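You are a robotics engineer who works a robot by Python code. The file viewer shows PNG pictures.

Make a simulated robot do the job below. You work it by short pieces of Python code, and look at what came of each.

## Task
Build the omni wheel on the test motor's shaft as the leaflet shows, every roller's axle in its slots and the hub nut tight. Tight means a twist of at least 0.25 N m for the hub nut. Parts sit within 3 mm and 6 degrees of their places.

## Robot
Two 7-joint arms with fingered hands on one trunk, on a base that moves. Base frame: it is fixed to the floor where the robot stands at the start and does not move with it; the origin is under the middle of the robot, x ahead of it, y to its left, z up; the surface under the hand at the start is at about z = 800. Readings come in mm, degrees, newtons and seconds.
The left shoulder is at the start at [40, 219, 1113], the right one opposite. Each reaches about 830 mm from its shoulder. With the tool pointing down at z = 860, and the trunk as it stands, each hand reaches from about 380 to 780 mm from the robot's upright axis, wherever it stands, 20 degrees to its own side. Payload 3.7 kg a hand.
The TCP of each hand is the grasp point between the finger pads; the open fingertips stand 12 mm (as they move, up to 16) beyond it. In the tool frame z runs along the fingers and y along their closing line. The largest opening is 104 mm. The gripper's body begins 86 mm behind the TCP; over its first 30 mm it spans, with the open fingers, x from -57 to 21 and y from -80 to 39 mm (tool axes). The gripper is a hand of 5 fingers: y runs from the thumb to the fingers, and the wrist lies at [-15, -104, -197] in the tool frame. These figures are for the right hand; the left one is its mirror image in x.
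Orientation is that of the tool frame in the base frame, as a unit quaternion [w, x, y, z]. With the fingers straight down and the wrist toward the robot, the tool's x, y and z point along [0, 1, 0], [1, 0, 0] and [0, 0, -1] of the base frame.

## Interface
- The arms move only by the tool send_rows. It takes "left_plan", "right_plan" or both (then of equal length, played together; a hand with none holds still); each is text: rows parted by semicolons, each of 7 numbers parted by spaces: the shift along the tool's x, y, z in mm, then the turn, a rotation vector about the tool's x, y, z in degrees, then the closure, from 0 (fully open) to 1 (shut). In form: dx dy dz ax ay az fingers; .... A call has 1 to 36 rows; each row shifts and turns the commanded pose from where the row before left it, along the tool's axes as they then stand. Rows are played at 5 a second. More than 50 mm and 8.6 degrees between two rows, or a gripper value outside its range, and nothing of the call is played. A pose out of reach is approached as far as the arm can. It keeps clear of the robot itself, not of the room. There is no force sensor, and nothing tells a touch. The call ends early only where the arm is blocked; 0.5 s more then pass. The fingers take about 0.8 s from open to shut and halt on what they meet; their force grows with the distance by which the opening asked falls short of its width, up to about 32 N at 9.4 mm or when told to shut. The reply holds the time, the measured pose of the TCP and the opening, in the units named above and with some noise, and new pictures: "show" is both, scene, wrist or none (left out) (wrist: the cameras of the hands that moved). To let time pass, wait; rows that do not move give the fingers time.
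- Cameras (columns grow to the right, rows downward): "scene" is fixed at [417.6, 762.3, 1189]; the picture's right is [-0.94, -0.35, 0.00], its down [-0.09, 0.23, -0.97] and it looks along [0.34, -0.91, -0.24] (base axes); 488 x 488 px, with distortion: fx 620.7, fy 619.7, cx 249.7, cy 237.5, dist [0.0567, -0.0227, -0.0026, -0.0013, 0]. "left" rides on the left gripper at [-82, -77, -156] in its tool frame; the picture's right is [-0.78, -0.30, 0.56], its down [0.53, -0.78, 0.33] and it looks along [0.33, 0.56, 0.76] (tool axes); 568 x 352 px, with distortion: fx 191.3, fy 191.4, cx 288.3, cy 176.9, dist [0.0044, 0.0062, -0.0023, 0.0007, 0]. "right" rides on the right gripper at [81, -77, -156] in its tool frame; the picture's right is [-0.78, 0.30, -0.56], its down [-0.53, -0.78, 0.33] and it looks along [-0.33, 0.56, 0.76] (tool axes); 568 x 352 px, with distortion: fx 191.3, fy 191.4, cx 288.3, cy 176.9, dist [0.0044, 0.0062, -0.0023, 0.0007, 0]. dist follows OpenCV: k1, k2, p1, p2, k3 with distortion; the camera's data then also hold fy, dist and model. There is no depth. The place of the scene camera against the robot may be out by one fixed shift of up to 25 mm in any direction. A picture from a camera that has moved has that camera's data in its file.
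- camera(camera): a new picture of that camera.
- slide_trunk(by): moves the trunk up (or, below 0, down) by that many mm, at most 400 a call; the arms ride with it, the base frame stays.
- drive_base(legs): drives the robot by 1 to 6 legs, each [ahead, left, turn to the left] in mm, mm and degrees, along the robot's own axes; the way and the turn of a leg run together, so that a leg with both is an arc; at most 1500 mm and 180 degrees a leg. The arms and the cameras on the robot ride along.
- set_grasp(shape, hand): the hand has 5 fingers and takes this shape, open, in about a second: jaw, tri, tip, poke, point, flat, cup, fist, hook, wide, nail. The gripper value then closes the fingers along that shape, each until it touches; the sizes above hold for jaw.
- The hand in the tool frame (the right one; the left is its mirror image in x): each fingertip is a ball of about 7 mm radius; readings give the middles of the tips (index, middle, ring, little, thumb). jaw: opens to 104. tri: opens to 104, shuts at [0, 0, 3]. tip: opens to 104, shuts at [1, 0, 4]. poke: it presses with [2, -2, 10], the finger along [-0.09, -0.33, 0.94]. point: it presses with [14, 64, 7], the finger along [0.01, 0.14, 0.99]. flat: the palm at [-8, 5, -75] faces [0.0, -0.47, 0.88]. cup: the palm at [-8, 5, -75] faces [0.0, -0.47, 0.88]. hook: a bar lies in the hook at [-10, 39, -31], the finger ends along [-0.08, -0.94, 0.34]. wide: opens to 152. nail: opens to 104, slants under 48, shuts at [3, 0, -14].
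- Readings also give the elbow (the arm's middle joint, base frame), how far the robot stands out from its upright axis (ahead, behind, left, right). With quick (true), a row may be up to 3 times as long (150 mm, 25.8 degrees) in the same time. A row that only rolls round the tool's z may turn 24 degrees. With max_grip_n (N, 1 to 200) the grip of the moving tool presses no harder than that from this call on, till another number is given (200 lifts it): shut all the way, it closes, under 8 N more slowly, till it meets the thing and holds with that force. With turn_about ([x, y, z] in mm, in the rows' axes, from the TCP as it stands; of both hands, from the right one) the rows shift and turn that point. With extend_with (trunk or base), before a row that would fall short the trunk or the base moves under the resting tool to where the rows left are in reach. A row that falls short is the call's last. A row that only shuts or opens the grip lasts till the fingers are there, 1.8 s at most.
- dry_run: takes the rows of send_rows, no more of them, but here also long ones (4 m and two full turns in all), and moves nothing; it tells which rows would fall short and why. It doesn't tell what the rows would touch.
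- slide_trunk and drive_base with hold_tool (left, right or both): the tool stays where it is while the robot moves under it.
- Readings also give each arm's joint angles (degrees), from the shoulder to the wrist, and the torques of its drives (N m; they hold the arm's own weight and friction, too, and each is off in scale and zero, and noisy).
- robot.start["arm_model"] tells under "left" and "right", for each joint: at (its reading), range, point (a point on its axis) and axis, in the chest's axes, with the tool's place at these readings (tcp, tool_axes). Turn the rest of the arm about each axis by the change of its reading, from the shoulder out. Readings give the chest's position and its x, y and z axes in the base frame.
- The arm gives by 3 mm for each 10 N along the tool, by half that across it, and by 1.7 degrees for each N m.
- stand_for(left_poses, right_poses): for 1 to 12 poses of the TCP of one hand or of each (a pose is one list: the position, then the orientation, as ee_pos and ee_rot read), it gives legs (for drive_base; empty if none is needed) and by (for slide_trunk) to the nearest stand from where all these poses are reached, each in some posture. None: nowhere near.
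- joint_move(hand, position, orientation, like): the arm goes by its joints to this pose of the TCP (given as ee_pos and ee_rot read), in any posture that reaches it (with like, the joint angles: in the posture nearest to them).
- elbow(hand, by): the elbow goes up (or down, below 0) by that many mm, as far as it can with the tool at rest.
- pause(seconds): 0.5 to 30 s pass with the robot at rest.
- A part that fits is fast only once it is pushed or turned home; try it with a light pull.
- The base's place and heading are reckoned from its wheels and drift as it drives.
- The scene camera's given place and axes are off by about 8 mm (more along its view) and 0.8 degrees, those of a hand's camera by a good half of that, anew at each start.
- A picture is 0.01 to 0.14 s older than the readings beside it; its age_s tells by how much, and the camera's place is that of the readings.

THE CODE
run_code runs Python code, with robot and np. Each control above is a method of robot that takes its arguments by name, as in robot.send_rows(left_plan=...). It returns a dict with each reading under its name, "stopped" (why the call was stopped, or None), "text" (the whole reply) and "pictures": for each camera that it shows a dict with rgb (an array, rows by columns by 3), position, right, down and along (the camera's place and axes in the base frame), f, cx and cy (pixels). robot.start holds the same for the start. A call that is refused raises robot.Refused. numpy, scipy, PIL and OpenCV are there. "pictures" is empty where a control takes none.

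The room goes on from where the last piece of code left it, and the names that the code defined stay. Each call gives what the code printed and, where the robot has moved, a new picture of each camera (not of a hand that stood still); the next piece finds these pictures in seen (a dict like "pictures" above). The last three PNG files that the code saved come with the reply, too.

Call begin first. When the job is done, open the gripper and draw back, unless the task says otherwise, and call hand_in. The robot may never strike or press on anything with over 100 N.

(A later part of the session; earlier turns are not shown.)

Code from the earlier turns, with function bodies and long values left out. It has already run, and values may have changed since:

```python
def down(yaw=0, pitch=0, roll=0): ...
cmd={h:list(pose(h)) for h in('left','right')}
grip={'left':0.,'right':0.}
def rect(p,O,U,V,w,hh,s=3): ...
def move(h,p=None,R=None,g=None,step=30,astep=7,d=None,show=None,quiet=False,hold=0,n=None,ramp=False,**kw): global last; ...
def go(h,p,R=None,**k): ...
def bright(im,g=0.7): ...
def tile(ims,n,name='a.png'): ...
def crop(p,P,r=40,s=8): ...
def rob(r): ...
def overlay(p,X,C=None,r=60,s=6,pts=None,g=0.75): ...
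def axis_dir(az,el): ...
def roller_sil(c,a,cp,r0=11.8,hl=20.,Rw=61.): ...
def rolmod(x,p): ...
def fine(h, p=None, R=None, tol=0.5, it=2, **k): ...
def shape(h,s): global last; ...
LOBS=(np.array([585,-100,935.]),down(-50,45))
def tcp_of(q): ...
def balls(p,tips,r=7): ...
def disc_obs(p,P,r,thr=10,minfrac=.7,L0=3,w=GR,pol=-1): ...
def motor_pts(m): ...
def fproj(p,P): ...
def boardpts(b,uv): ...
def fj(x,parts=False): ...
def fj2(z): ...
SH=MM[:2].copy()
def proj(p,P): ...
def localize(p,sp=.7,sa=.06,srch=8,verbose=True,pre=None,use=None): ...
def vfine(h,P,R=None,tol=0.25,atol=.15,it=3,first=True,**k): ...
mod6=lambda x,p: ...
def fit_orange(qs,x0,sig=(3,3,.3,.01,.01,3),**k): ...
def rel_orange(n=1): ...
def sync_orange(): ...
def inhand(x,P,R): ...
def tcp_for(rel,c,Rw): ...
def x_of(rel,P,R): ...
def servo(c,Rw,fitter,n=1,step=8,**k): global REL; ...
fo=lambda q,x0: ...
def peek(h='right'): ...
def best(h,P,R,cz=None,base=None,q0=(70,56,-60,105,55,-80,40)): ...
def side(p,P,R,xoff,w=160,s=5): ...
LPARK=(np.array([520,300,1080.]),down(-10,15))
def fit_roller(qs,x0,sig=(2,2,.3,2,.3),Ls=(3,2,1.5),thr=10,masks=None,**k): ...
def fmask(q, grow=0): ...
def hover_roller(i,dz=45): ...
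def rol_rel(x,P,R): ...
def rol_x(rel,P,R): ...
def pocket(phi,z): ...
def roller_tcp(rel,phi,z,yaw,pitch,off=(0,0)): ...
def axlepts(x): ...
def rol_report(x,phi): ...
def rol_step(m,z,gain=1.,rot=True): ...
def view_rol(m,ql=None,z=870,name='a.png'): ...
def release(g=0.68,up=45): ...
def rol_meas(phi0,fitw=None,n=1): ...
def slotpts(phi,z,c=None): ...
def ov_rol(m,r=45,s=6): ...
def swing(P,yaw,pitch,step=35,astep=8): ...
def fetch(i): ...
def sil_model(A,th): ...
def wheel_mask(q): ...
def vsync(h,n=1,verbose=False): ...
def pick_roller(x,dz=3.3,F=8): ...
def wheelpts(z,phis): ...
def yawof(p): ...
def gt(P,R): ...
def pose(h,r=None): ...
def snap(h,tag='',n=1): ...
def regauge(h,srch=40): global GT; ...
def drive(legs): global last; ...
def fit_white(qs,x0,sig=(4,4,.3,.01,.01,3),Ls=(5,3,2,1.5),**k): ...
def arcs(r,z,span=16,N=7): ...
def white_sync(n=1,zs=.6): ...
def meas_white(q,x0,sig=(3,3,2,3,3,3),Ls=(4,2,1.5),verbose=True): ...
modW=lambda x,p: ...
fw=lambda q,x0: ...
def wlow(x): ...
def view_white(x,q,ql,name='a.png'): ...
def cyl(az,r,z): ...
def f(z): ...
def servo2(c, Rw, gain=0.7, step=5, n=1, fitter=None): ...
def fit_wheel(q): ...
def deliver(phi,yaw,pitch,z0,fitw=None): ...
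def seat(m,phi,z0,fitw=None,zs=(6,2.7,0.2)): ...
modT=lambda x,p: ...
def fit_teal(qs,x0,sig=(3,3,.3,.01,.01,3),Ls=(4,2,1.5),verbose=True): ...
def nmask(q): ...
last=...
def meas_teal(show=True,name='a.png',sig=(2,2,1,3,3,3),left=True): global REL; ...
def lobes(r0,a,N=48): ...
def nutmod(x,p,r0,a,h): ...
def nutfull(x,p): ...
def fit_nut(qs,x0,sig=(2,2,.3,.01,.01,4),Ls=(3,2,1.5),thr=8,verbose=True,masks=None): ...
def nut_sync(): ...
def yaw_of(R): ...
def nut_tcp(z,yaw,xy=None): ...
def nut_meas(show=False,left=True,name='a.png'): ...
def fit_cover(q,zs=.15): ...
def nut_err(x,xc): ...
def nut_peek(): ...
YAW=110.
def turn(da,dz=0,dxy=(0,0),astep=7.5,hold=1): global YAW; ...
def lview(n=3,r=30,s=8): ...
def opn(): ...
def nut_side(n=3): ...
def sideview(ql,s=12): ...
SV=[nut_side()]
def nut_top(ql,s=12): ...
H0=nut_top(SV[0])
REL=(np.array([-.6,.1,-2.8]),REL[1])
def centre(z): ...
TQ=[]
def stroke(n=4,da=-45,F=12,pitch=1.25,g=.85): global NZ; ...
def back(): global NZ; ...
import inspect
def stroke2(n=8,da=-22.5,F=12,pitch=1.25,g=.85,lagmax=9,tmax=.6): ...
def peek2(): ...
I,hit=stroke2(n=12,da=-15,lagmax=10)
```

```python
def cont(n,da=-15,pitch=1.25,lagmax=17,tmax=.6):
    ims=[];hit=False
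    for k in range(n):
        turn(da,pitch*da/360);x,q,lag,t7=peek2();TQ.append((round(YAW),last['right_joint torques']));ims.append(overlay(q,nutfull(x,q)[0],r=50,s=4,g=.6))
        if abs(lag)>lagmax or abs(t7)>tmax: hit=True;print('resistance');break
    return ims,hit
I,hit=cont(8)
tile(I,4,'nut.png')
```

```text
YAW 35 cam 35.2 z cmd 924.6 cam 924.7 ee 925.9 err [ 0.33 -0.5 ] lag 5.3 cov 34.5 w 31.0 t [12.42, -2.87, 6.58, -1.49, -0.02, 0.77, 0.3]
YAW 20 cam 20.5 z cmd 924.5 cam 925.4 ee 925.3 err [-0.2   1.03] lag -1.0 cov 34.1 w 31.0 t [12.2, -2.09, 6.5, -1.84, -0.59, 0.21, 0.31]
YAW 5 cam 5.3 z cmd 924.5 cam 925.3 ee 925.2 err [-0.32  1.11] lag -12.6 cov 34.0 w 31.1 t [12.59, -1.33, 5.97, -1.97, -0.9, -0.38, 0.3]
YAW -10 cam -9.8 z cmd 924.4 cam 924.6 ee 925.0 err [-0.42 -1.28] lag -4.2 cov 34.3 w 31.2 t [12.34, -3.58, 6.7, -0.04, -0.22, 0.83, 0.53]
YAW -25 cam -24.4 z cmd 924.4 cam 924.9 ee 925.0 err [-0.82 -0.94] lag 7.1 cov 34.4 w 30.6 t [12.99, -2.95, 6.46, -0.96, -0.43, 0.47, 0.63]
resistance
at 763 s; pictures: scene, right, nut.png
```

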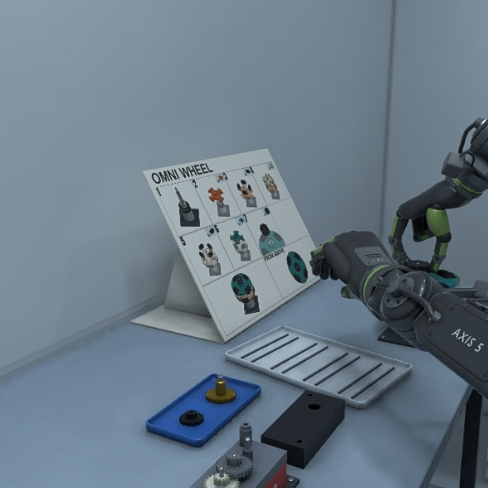

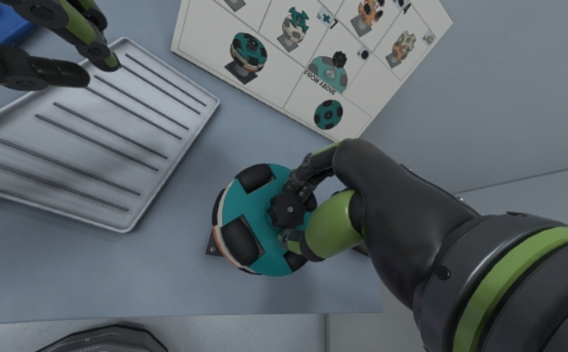

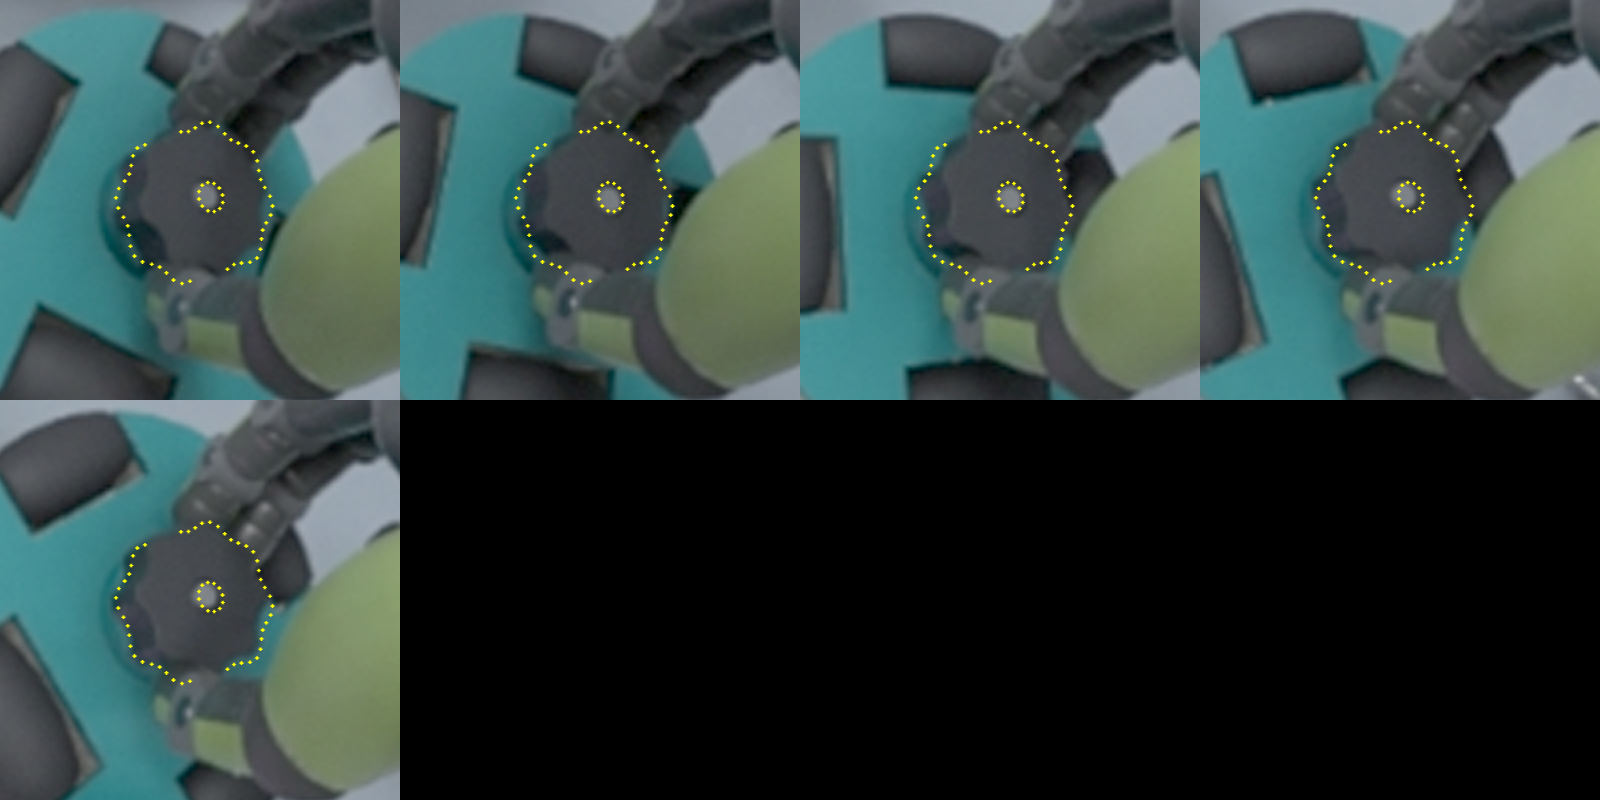

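```python
from scipy.spatial.transform import Rotation as Rot
am=robot.start['arm_model']['right']
print(am if len(str(am))<2500 else str(am)[:2500])
print({k:v for k,v in last.items() if k not in('text','pictures')})
def avgT(n=8):
    global last
    T=[]
    for i in range(n):
        last=robot.send_rows(right_plan='0 0 0 0 0 0 %.3f'%grip['right']);T.append(last['right_joint torques'])
    T=np.array(T);return T.mean(0),T.std(0)
TL=avgT();print(TL)
```

```text
{'at': [8.7, 113.5, 37.56, 118.5, -68.68, 86.25, -139.18], 'range': [[-66.0, 170.0], [-23.0, 147.0], [-147.0, 147.0], [2.0, 144.0], [-164.0, 164.0], [-115.0, 115.0], [-172.0, 172.0]], 'point': [[38.5, -149.3, 0.8], [38.5, -217.8, 0.9], [32.7, -305.1, 38.5], [33.2, -503.7, 139.7], [99.0, -456.4, 190.8], [227.0, -326.7, 271.1], [260.1, -326.8, 227.2]], 'axis': [[0.0, -1.0, 0.0012], [-0.9883, -0.0002, -0.1525], [-0.0608, -0.9166, 0.3952], [-0.7133, 0.3168, 0.6251], [0.6426, 0.6516, 0.403], [-0.5199, 0.7572, -0.3954], [0.6036, -0.0019, -0.7973]], 'slides': [False, False, False, False, False, False, False], 'tcp': [331.9, -312.1, 74.0], 'tool_axes': [[0.0017, 1.0, -0.0011], [1.0, -0.0017, 0.0022], [0.0022, -0.0011, -1.0]]}
{'stopped': None, 'time_s': 763.2, 'left_ee_pos': [575.2, -58.6, 935.6], 'left_ee_rot': [0.419, 0.857, 0.27, 0.132], 'left_width': 10.9, 'left_shape': 'jaw', 'left_fingertips': [[-6.1, 12.4, 3.8], [10.6, 12.4, 4.1], [27.9, 13.2, -0.8], [43.4, 14.9, -12.8], [-0.4, -12.9, 3.8]], 'left_joint angles': [57.5, 30.9, -72.1, 91.5, 22.1, -1.6, 40.4], 'left_joint torques': [13.89, -1.84, 7.08, 4.64, -0.37, 0.82, 0.08], 'left_elbow': [279.3, 363.4, 982.4], 'right_ee_pos': [491.9, -224.8, 922.6], 'right_ee_rot': [-0.001, 0.842, 0.54, 0.002], 'right_width': 30.6, 'right_shape': 'tri', 'right_fingertips': [[8.0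, 21.8, 4.0], [-8.2, 22.7, 4.1], [-24.9, -5.4, -67.1], [-37.3, -6.6, -71.3], [-4.2, -23.3, 3.3]], 'right_joint angles': [111.5, 47.7, -117.7, 118.3, 59.2, -77.0, 100.9], 'right_joint torques': [12.99, -2.95, 6.46, -0.96, -0.43, 0.47, 0.63], 'right_elbow': [254.8, -442.4, 1204.7], "right joints allow a turn about the tool's z of": [100.0, -230.0], 'trunk travel left (down, up)': [-366.0, 106.0], 'robot x, y, heading': [3.2, 0.8, 0.1], 'stands out': [621.0, 365.0, 438.0, 516.0], 'chest position': [4.2, -2.8, 1126.4], 'chest axes': [[1.0, 0.0008, -0.0023], [-0.0008, 1.0, 0.0014], [0.0023, -0.0014, 1.0]]}
(array([13.45, -3.11,  6.56, -0.61, -0.41,  0.69,  0.61]), array([0.06, 0.14, 0.06, 0.07, 0.04, 0.02, 0.01]))
at 766 s; pictures: scene
```

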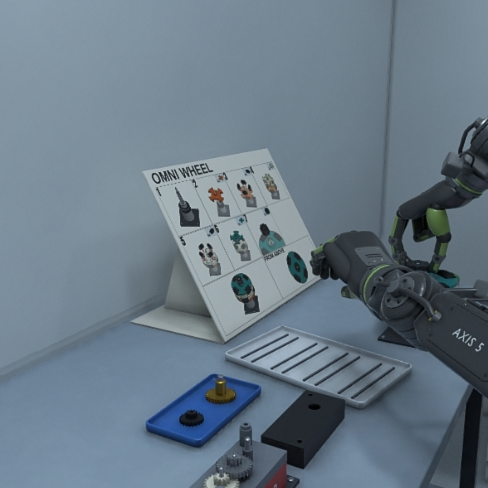

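```python
def jac(r,c):
    a=np.radians(np.array(r['right_joint angles'])-am['at']);Rm=np.eye(3);t=np.zeros(3);J=[]
    C=np.array(r['chest axes']).T;cp=np.array(r['chest position'])
    for i in range(7):
        p=Rm@np.array(am['point'][i])+t;ax=Rm@np.array(am['axis'][i]);Q=Rot.from_rotvec(ax*a[i]).as_matrix()
        pw=C@p+cp;aw=C@ax;J.append((pw,aw));Rm=Q@Rm;t=Q@(t-p)+p
    tcp=C@(Rm@np.array(am['tcp'])+t)+cp
    cc=tcp+c
    return np.array([np.r_[np.cross(aw,(cc-pw)/1000),aw] for pw,aw in J]),tcp
def wrench(dT,r,sig=np.array([.5,.5,.3,.3,.15,.15,.05])):
    P,R=cmd['right'];c=R@REL[0]-np.array([0,0,7.])
    J,tcp=jac(r,c)
    W=J/sig[:,None];pri=np.diag(1/np.array([10,10,10,.15,.15,2]))
    A=np.vstack([W,pri]);b=np.r_[dT/sig,np.zeros(6)]
    w=np.linalg.lstsq(A,b,rcond=None)[0];sd=np.sqrt(np.diag(np.linalg.inv(A.T@A)))
    print('wrench',np.round(w,2),'sd',np.round(sd,2),'res',np.round(J@w-dT,2))
    return w
rL=last
opn();TU=avgT();print(TU)
w=wrench(TL[0]-TU[0],rL)
w=wrench(TL[0]-np.array([14.1,-2.1,6.3,-1.2,-.55,-.15,.2]),rL)
qn0=localize(snap('right',n=3),verbose=False);SV.append(nut_side());print('top',928.7+nut_top(SV[-1])-H0)
tile([sideview(q,8) for q in SV[-2:]],2,'side.png')
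```

```text
(array([13.6 , -1.6 ,  5.62, -0.88, -0.58, -0.04,  0.19]), array([0.09, 0.13, 0.11, 0.09, 0.01, 0.02, 0.01]))
wrench [ 1.18  4.38 -0.66 -0.04  0.01 -0.36] sd [0.93 0.74 0.94 0.14 0.14 0.1 ] res [ 0.1   0.33 -0.04  0.05 -0.01  0.04  0.  ]
wrench [ 1.38  4.17 -2.47  0.   -0.07 -0.31] sd [0.93 0.74 0.94 0.14 0.14 0.1 ] res [-0.1  -0.12  0.12 -0.22  0.09 -0.01 -0.01]
top 924.5333333333334
at 771 s; pictures: scene, right, side.png
```

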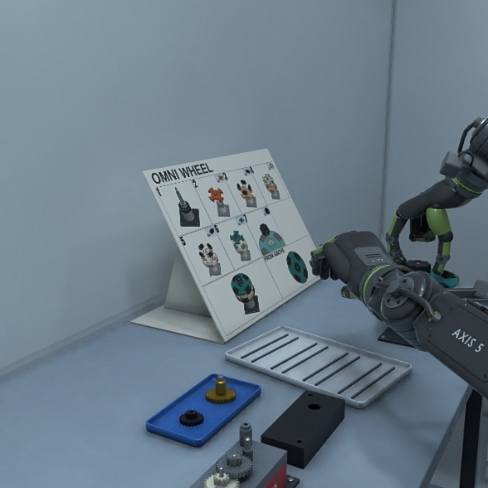

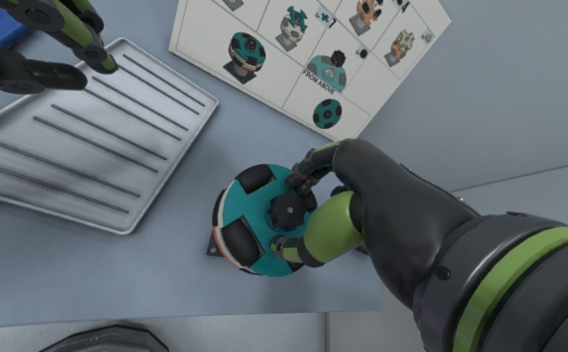

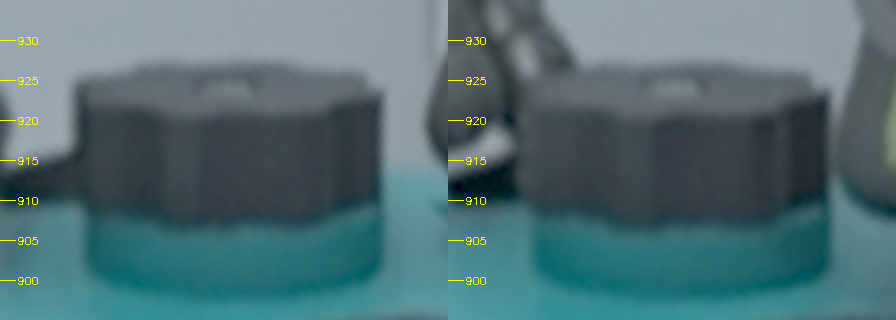

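```python
def nut_abs(q):
    P,R=tcp_of(q);x=x_of(REL,P,R);best=[]
    xc=fit_cover(q)
    for d in(-15,0,15):
        x0=x.copy();x0[:2]=xc[:2];x0[2]=924.2;x0[3:5]=0;x0[5]+=d
        xf=fit_nut([q],x0,(1,1,.3,.5,.5,15),Ls=(3,2,1.5),thr=5,verbose=False);best.append(xf[5]-x[5])
    print('nut-vs-hand',np.round(best,1),'abs',np.round((np.array(best)+x[5])%45,1),'cover',round(xc[5],1))
    return best
nut_abs(qn0)
turn(25-YAW);NZ=924.4;centre(NZ)
turn(5);turn(-5)
BASE={}
for k in range(7):
    BASE[round(YAW)]=avgT(2)[0]
    if k<6: turn(-5)
turn(35);turn(-5)
qn1=localize(snap('right',n=3),verbose=False);nut_abs(qn1)
print(YAW);
for k in BASE: print(k,BASE[k])
print(avgT(2))
```

```text
nut-vs-hand [-1.8  6.8  6.9] abs [39.4  3.1  3.1] cover 34.3
centred [-0.4   0.06 -0.04]
nut-vs-hand [-9.7  1.7  1.7] abs [36.4  2.9  2.9] cover 34.1
25.0
25 [12.34 -2.15  6.4  -0.57 -0.12  0.64  0.15]
20 [12.45 -2.85  6.16 -0.6  -0.23  0.59  0.14]
15 [12.61 -2.08  6.14 -0.67 -0.28  0.52  0.14]
10 [12.85 -2.54  6.3  -0.75 -0.38  0.42  0.16]
5 [12.83 -2.77  5.95 -0.94 -0.43  0.36  0.15]
0 [12.88 -2.54  6.1  -0.76 -0.48  0.26  0.15]
-5 [13.2  -1.48  5.94 -0.64 -0.52  0.18  0.16]
(array([12.66, -2.61,  6.29, -0.92, -0.15,  0.65,  0.15]), array([0.17, 0.05, 0.09, 0.09, 0.01, 0.01, 0.  ]))
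at 785 s; pictures: scene, right
```

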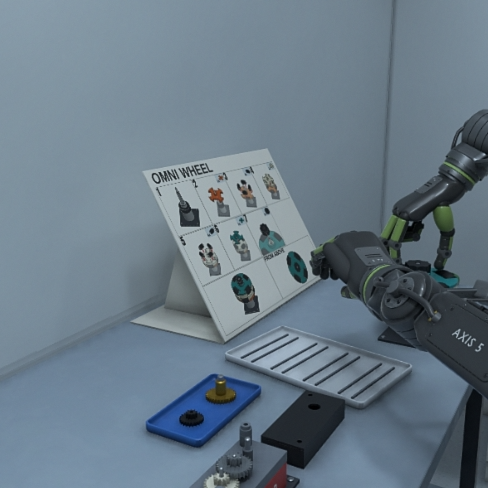

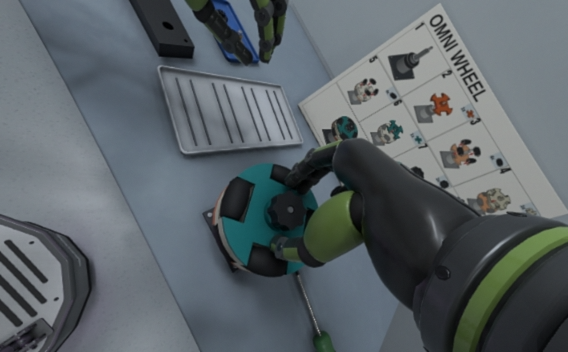

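```python
move('right',g=.6,hold=1,quiet=True);move('right',g=.9,hold=3,max_grip_n=22,quiet=True)
I=[]
def meas():
    T=avgT(2)[0];print('YAW',YAW,'T',T,'w',last['right_width']);w=wrench(T-BASE[round(YAW)],last)
    q=localize(snap('right',n=2),verbose=False);nut_abs(q);P,R=tcp_of(q);x=x_of(REL,P,R);I.append(overlay(q,nutfull(x,q)[0],r=50,s=4,g=.6));return w
w=meas()
for k in range(6):
    turn(-5);w=meas()
    if w[5]<-.5: break
tile(I,4,'nut.png')
```

```text
YAW 25.0 T [13.04 -2.7   6.75 -1.12 -0.32  0.65  0.2 ] w 27.3
wrench [ 1.29  0.07  0.54 -0.07  0.03 -0.09] sd [1.07 0.82 1.01 0.13 0.14 0.1 ] res [-0.22  0.58  0.04  0.05 -0.    0.07 -0.  ]
nut-vs-hand [1.4 1.3 2.2] abs [2.7 2.6 3.5] cover 34.4
YAW 20.0 T [14.   -2.33  7.39 -2.08 -0.65  0.64  0.27] w 27.3
wrench [ 2.2  -1.21  2.7   0.    0.02 -0.2 ] sd [1.08 0.82 1.02 0.13 0.14 0.1 ] res [ 0.11  0.05 -0.07  0.08 -0.05  0.01  0.  ]
nut-vs-hand [2.3 6.2 6.6] abs [43.9  2.8  3.2] cover 33.6
YAW 15.0 T [13.24 -1.95  6.69 -0.49 -0.14  0.39  0.53] w 27.7
wrench [-1.51  0.51  2.08 -0.05 -0.04 -0.48] sd [1.07 0.81 1.02 0.13 0.14 0.1 ] res [ 0.02  0.12 -0.01 -0.14  0.09  0.04 -0.01]
nut-vs-hand [3.9 9.8 9.6] abs [40.5  1.3  1.1] cover 34.2
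YAW 10.0 T [13.22 -2.9   7.02 -0.01  0.02  0.69  0.61] w 27.8
wrench [-1.63  2.41  1.63 -0.01 -0.02 -0.45] sd [1.06 0.8  1.02 0.14 0.14 0.1 ] res [ 0.04 -0.03 -0.01 -0.08  0.05  0.01 -0.  ]
nut-vs-hand [-0.1  9.5  9.7] abs [31.6 41.2 41.4] cover 34.3
YAW 5.0 T [13.67 -3.5   7.42 -0.43 -0.2   0.8   0.67] w 27.7
wrench [-0.67  3.2   2.57 -0.03 -0.01 -0.5 ] sd [1.04 0.78 1.01 0.14 0.14 0.1 ] res [ 0.19  0.11 -0.09 -0.06  0.04  0.04 -0.  ]
nut-vs-hand [ 9.9  9.9 10.1] abs [36.7 36.7 36.9] cover 34.5
YAW 0.0 T [13.57 -3.46  7.46  0.24 -0.15  1.06  0.74] w 27.4
wrench [-0.59  4.69  1.7   0.02 -0.04 -0.49] sd [1.02 0.77 1.   0.14 0.14 0.1 ] res [-0.02 -0.22  0.05 -0.13  0.07 -0.02 -0.01]
nut-vs-hand [-21.6  12.6  12.4] abs [ 0.2 34.3 34.1] cover 34.5
YAW -5.0 T [13.5  -3.77  7.41 -0.22 -0.22  0.91  0.74] w 27.1
wrench [ 1.03  5.51  0.59 -0.11  0.04 -0.55] sd [1.01 0.77 0.99 0.14 0.14 0.1 ] res [ 0.13  0.92 -0.11  0.12 -0.04  0.12  0.  ]
nut-vs-hand [-32.7  12.6  12.7] abs [29.2 29.4 29.5] cover 34.4
at 798 s; pictures: scene, right, nut.png
```

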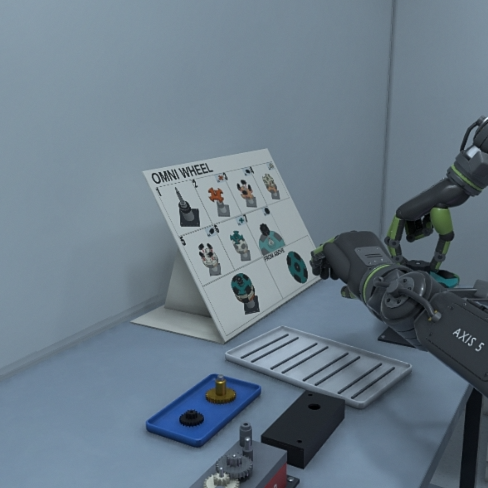

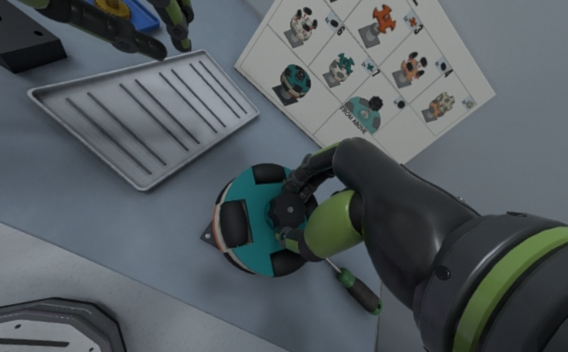

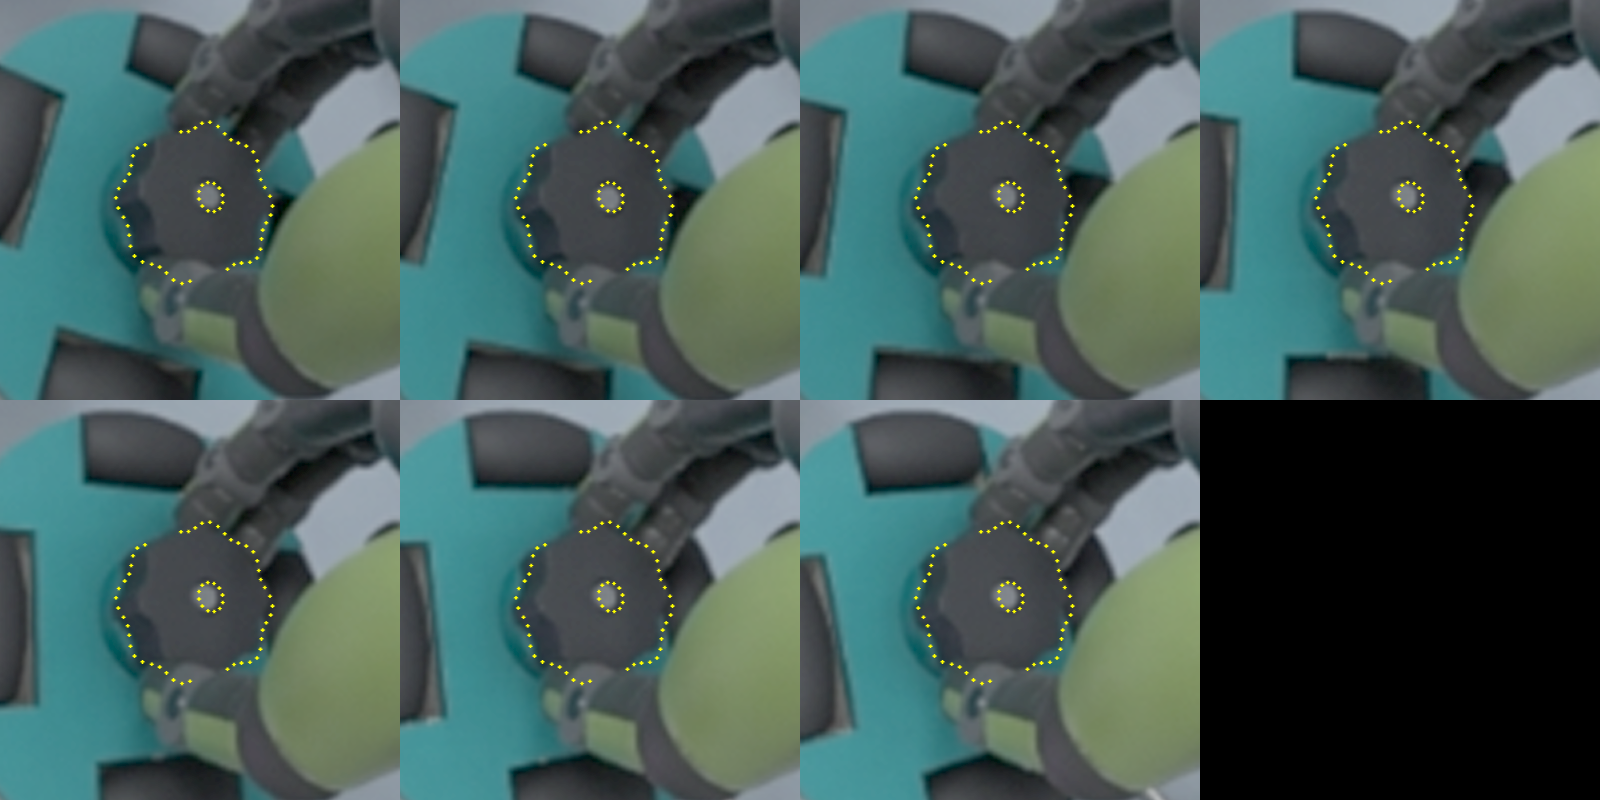

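```python
TL=avgT(3);rL=last
opn();TU=avgT(3);print(TL[0],TU[0]);wrench(TL[0]-TU[0],rL)
q=localize(snap('right',n=3),verbose=False);nut_abs(q)
move('right',g=.35,hold=2,quiet=True)
move('right',d=[0,0,50],step=10,hold=1)
q=localize(snap('right',n=3),verbose=False)
SV.append(nut_side());print('top',928.7+nut_top(SV[-1])-H0)
tile([sideview(q_,8) for q_ in SV[-3::2]],2,'side.png')
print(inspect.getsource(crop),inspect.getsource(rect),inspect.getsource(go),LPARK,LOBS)
```

```text
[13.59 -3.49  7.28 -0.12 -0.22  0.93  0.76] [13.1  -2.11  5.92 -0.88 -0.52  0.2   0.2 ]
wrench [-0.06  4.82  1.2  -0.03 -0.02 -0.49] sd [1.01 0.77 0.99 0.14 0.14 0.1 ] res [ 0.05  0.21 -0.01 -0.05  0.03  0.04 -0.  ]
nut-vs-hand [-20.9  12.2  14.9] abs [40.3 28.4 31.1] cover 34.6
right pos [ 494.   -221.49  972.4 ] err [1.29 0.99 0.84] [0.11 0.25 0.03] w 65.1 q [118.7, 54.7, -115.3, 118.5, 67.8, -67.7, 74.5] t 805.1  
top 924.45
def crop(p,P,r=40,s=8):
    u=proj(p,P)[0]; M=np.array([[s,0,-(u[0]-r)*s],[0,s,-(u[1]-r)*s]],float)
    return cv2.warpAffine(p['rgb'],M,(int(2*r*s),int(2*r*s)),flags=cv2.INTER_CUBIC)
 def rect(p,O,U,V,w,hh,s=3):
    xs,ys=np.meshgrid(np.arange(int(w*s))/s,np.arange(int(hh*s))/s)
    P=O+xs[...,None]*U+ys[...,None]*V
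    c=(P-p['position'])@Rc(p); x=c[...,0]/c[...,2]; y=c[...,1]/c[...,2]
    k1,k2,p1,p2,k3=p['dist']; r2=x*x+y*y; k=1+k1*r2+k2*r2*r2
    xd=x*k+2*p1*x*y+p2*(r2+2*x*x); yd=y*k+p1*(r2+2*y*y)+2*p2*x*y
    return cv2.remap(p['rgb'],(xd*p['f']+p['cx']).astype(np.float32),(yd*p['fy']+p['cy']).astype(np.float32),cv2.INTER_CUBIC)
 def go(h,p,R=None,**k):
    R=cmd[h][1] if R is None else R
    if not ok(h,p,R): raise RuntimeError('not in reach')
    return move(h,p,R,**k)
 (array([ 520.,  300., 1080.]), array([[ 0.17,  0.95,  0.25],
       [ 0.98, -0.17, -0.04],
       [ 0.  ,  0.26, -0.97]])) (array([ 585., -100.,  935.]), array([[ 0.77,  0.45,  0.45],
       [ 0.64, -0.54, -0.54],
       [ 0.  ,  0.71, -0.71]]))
at 805 s; pictures: scene, right, side.png
```

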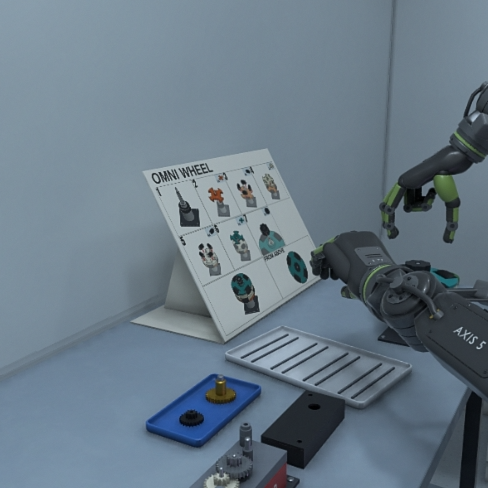

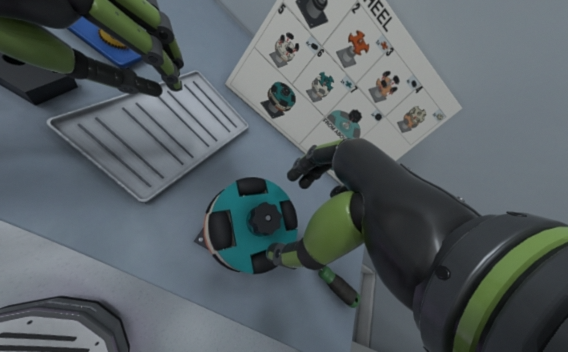

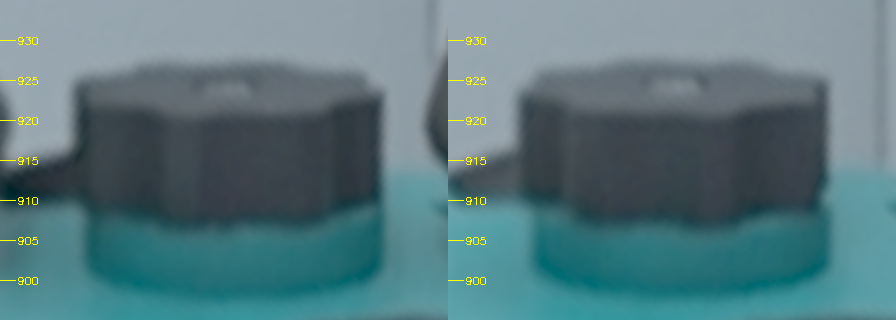

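```python
ql=localize(snap('left',n=4),verbose=False,use=[0,2]);qr=localize(snap('right',n=4),verbose=False)
A=[bright(crop(ql,np.r_[SH,880],r=60,s=6),.7),bright(crop(qr,np.r_[SH,895],r=60,s=6),.7)]
go('left',[560,40,1030],down(-35,30));go('left',*LPARK,g=0)
move('right',d=[0,0,60],step=20,quiet=True)
go('right',cmd['right'][0]+[-20,-60,30],down(10,0),g=0,hold=2)
qs=snap('scene',n=4);qr2=snap('right',n=3)
A+=[bright(crop(qs,np.r_[SH,880],r=60,s=6),.7),bright(crop(qr2,np.r_[SH,895],r=60,s=6),.7)]
tile(A,2,'final.png')
from PIL import Image
Image.fromarray(np.hstack([robot.start['pictures']['scene']['rgb'],qs['rgb'].astype(np.uint8)])).resize((1952,976),Image.BICUBIC).save('cmp.png')
```

```text
left pos [ 560.62   41.75 1029.8 ] err [ 0.62  1.75 -0.2 ] [-0.16  0.23  0.04] w 10.9 q [88.7, 43.5, -81.5, 111.6, 46.2, -44.3, 50.6] t 806.6  
left pos [ 521.25  301.07 1081.  ] err [1.25 1.07 1.  ] [ 0.   -0.17  0.07] w 97.5 q [98.7, 71.4, -75.6, 112.1, 73.2, -65.4, 34.3] t 809.4  
right pos [ 473.34 -282.14 1062.5 ] err [0.63 0.34 0.94] [ 0.07  0.09 -0.06] w 98.6 q [127.1, 67.3, -105.9, 112.3, 88.6, -71.5, 36.7] t 813.1
at 817 s; pictures: scene, right, left, final.png, cmp.png
```

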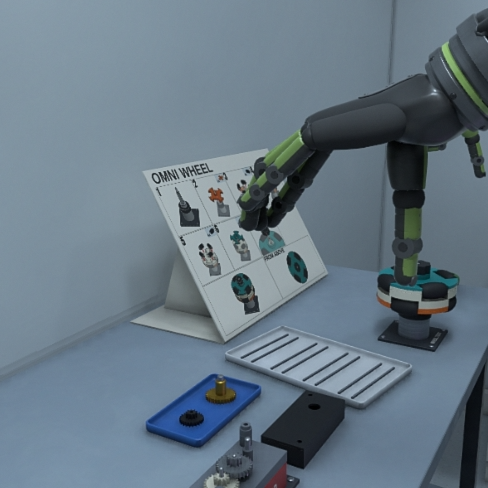

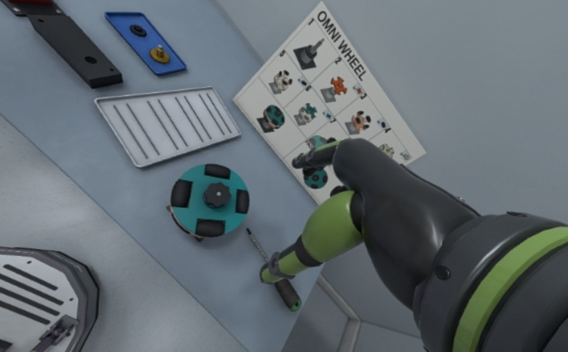

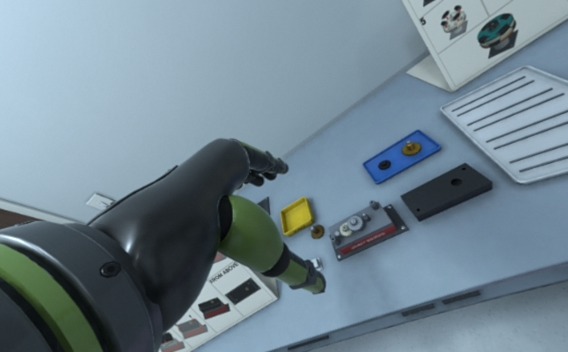

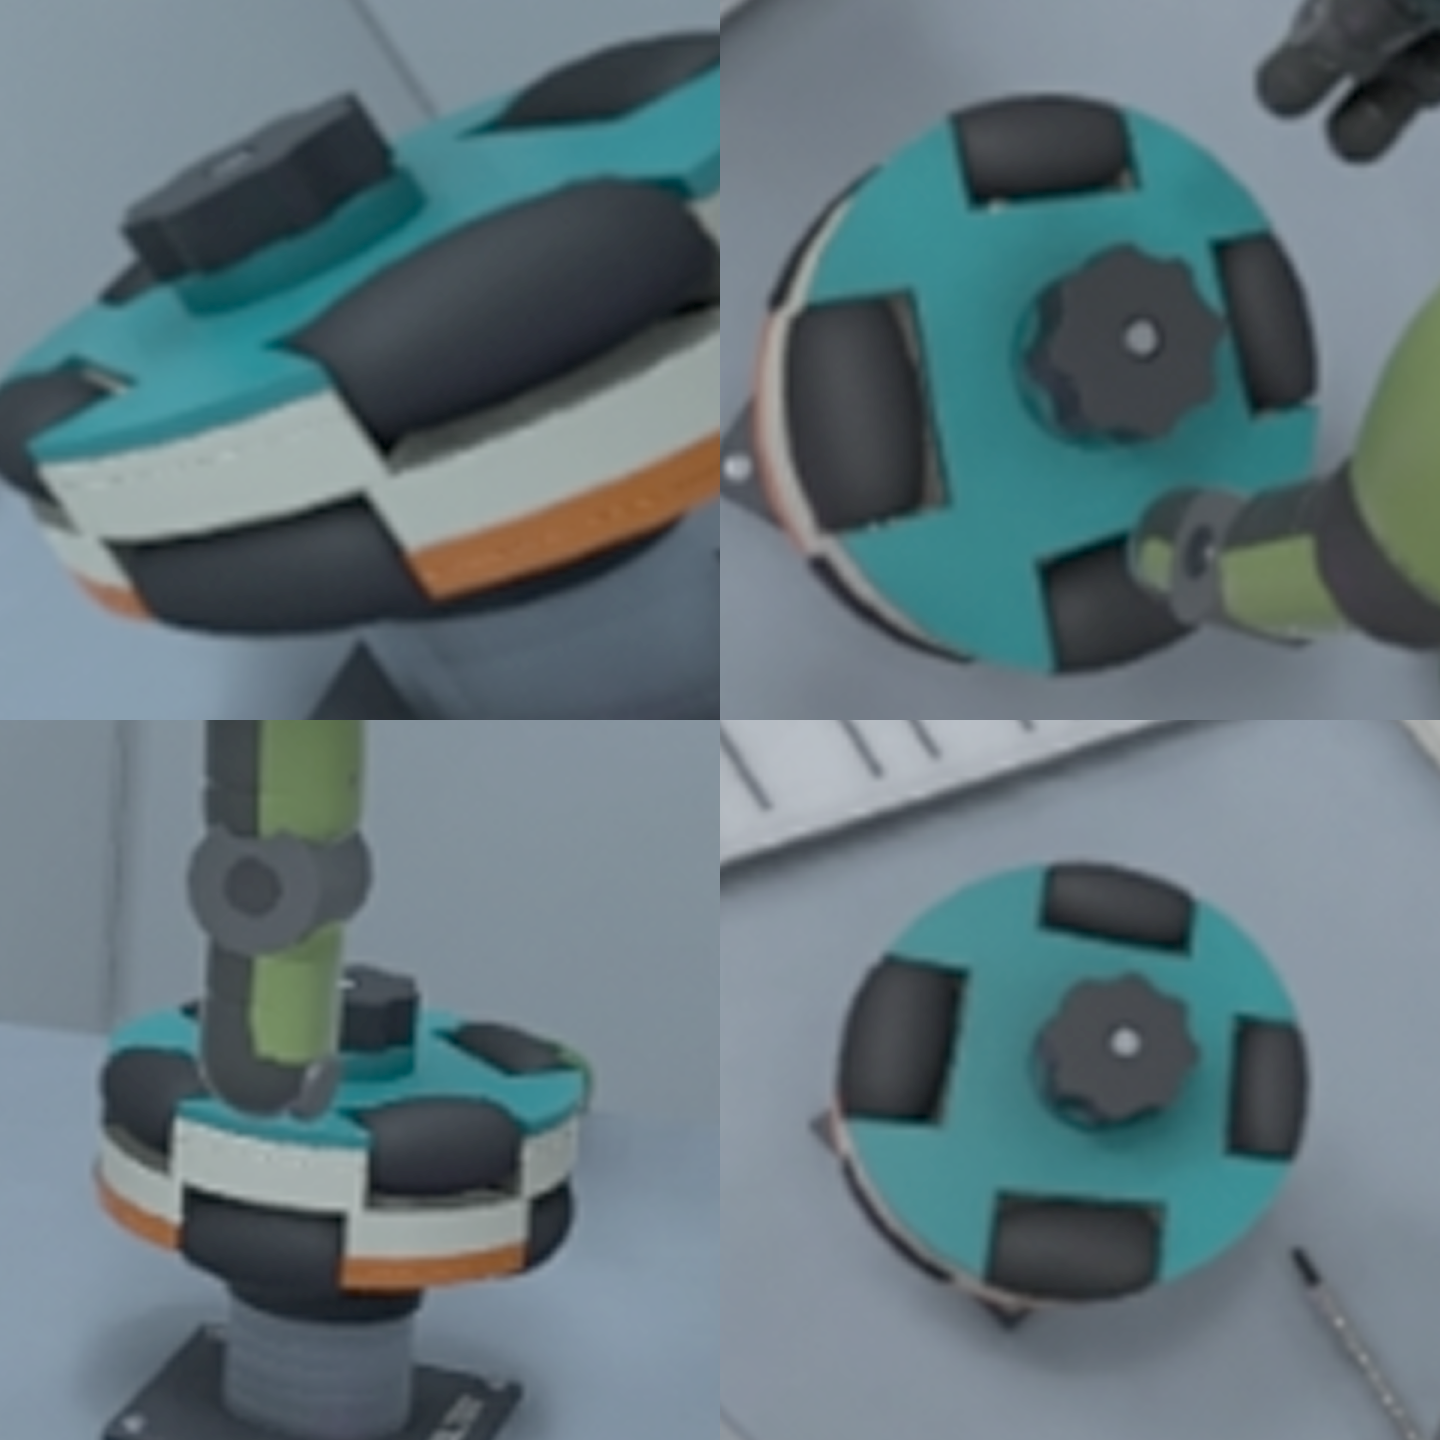

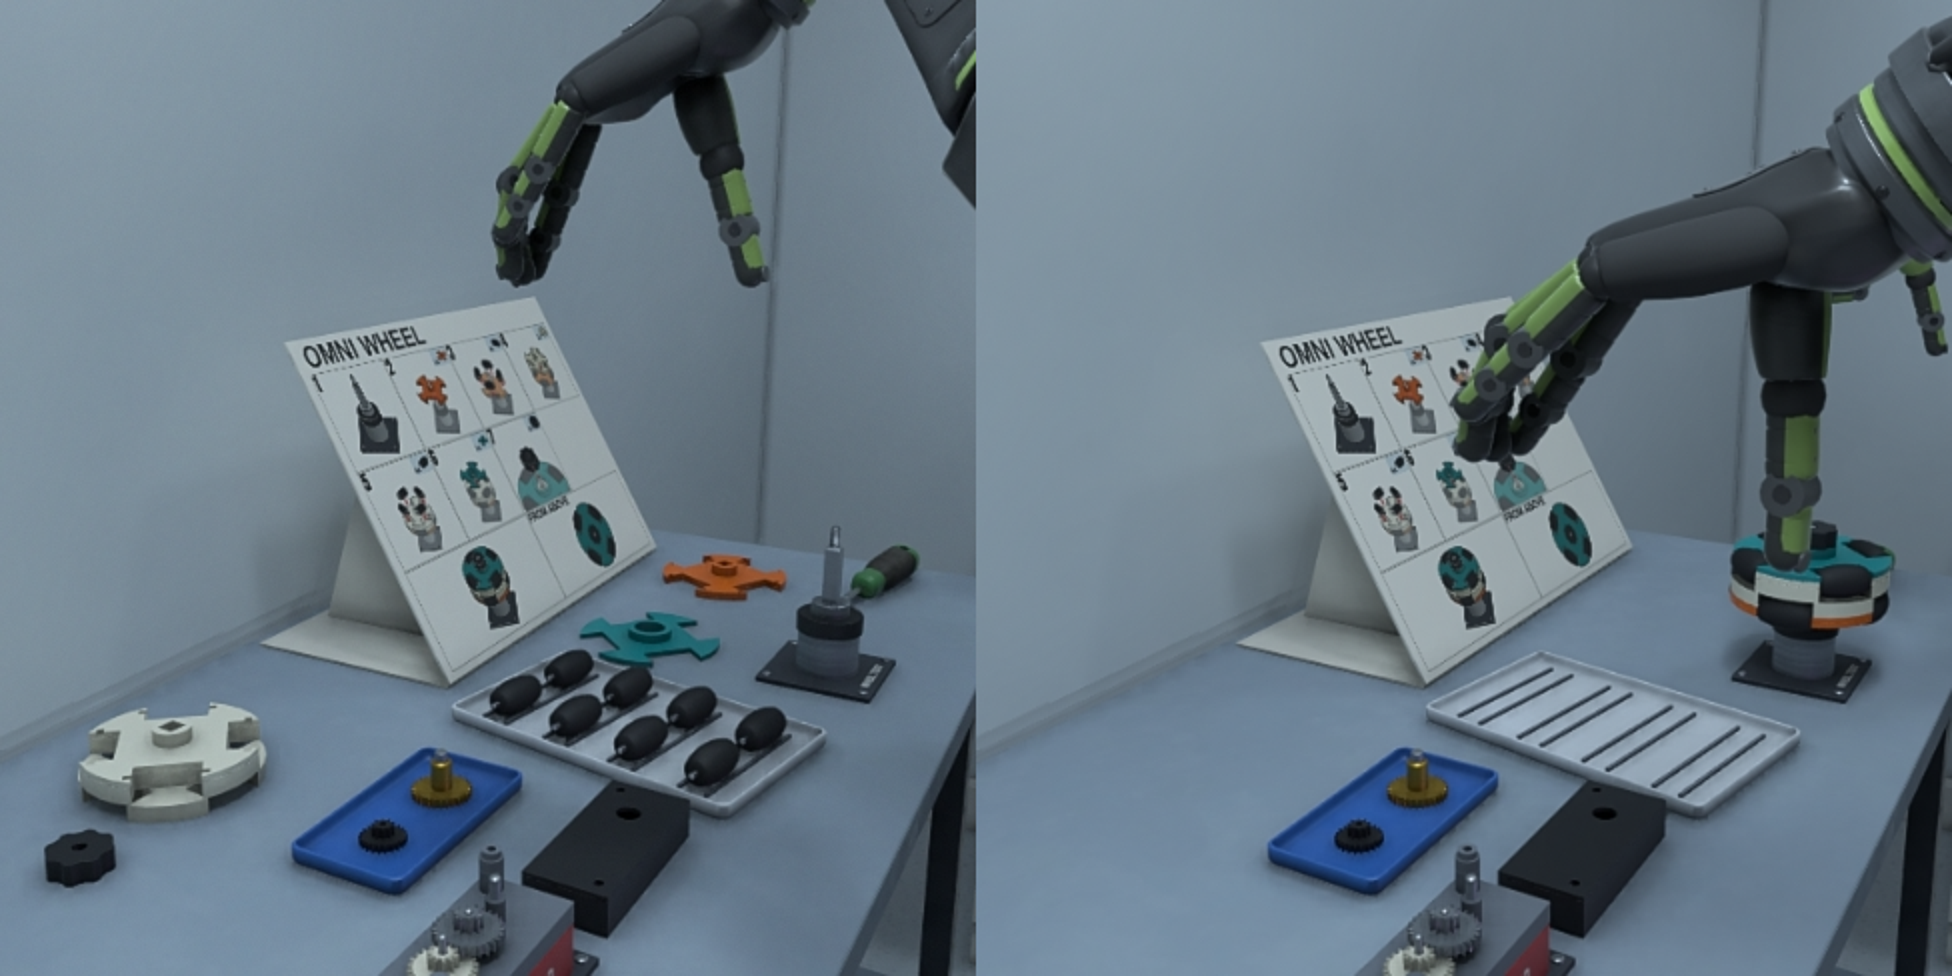

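Request:
hand_in()

```text
Handed in.
```

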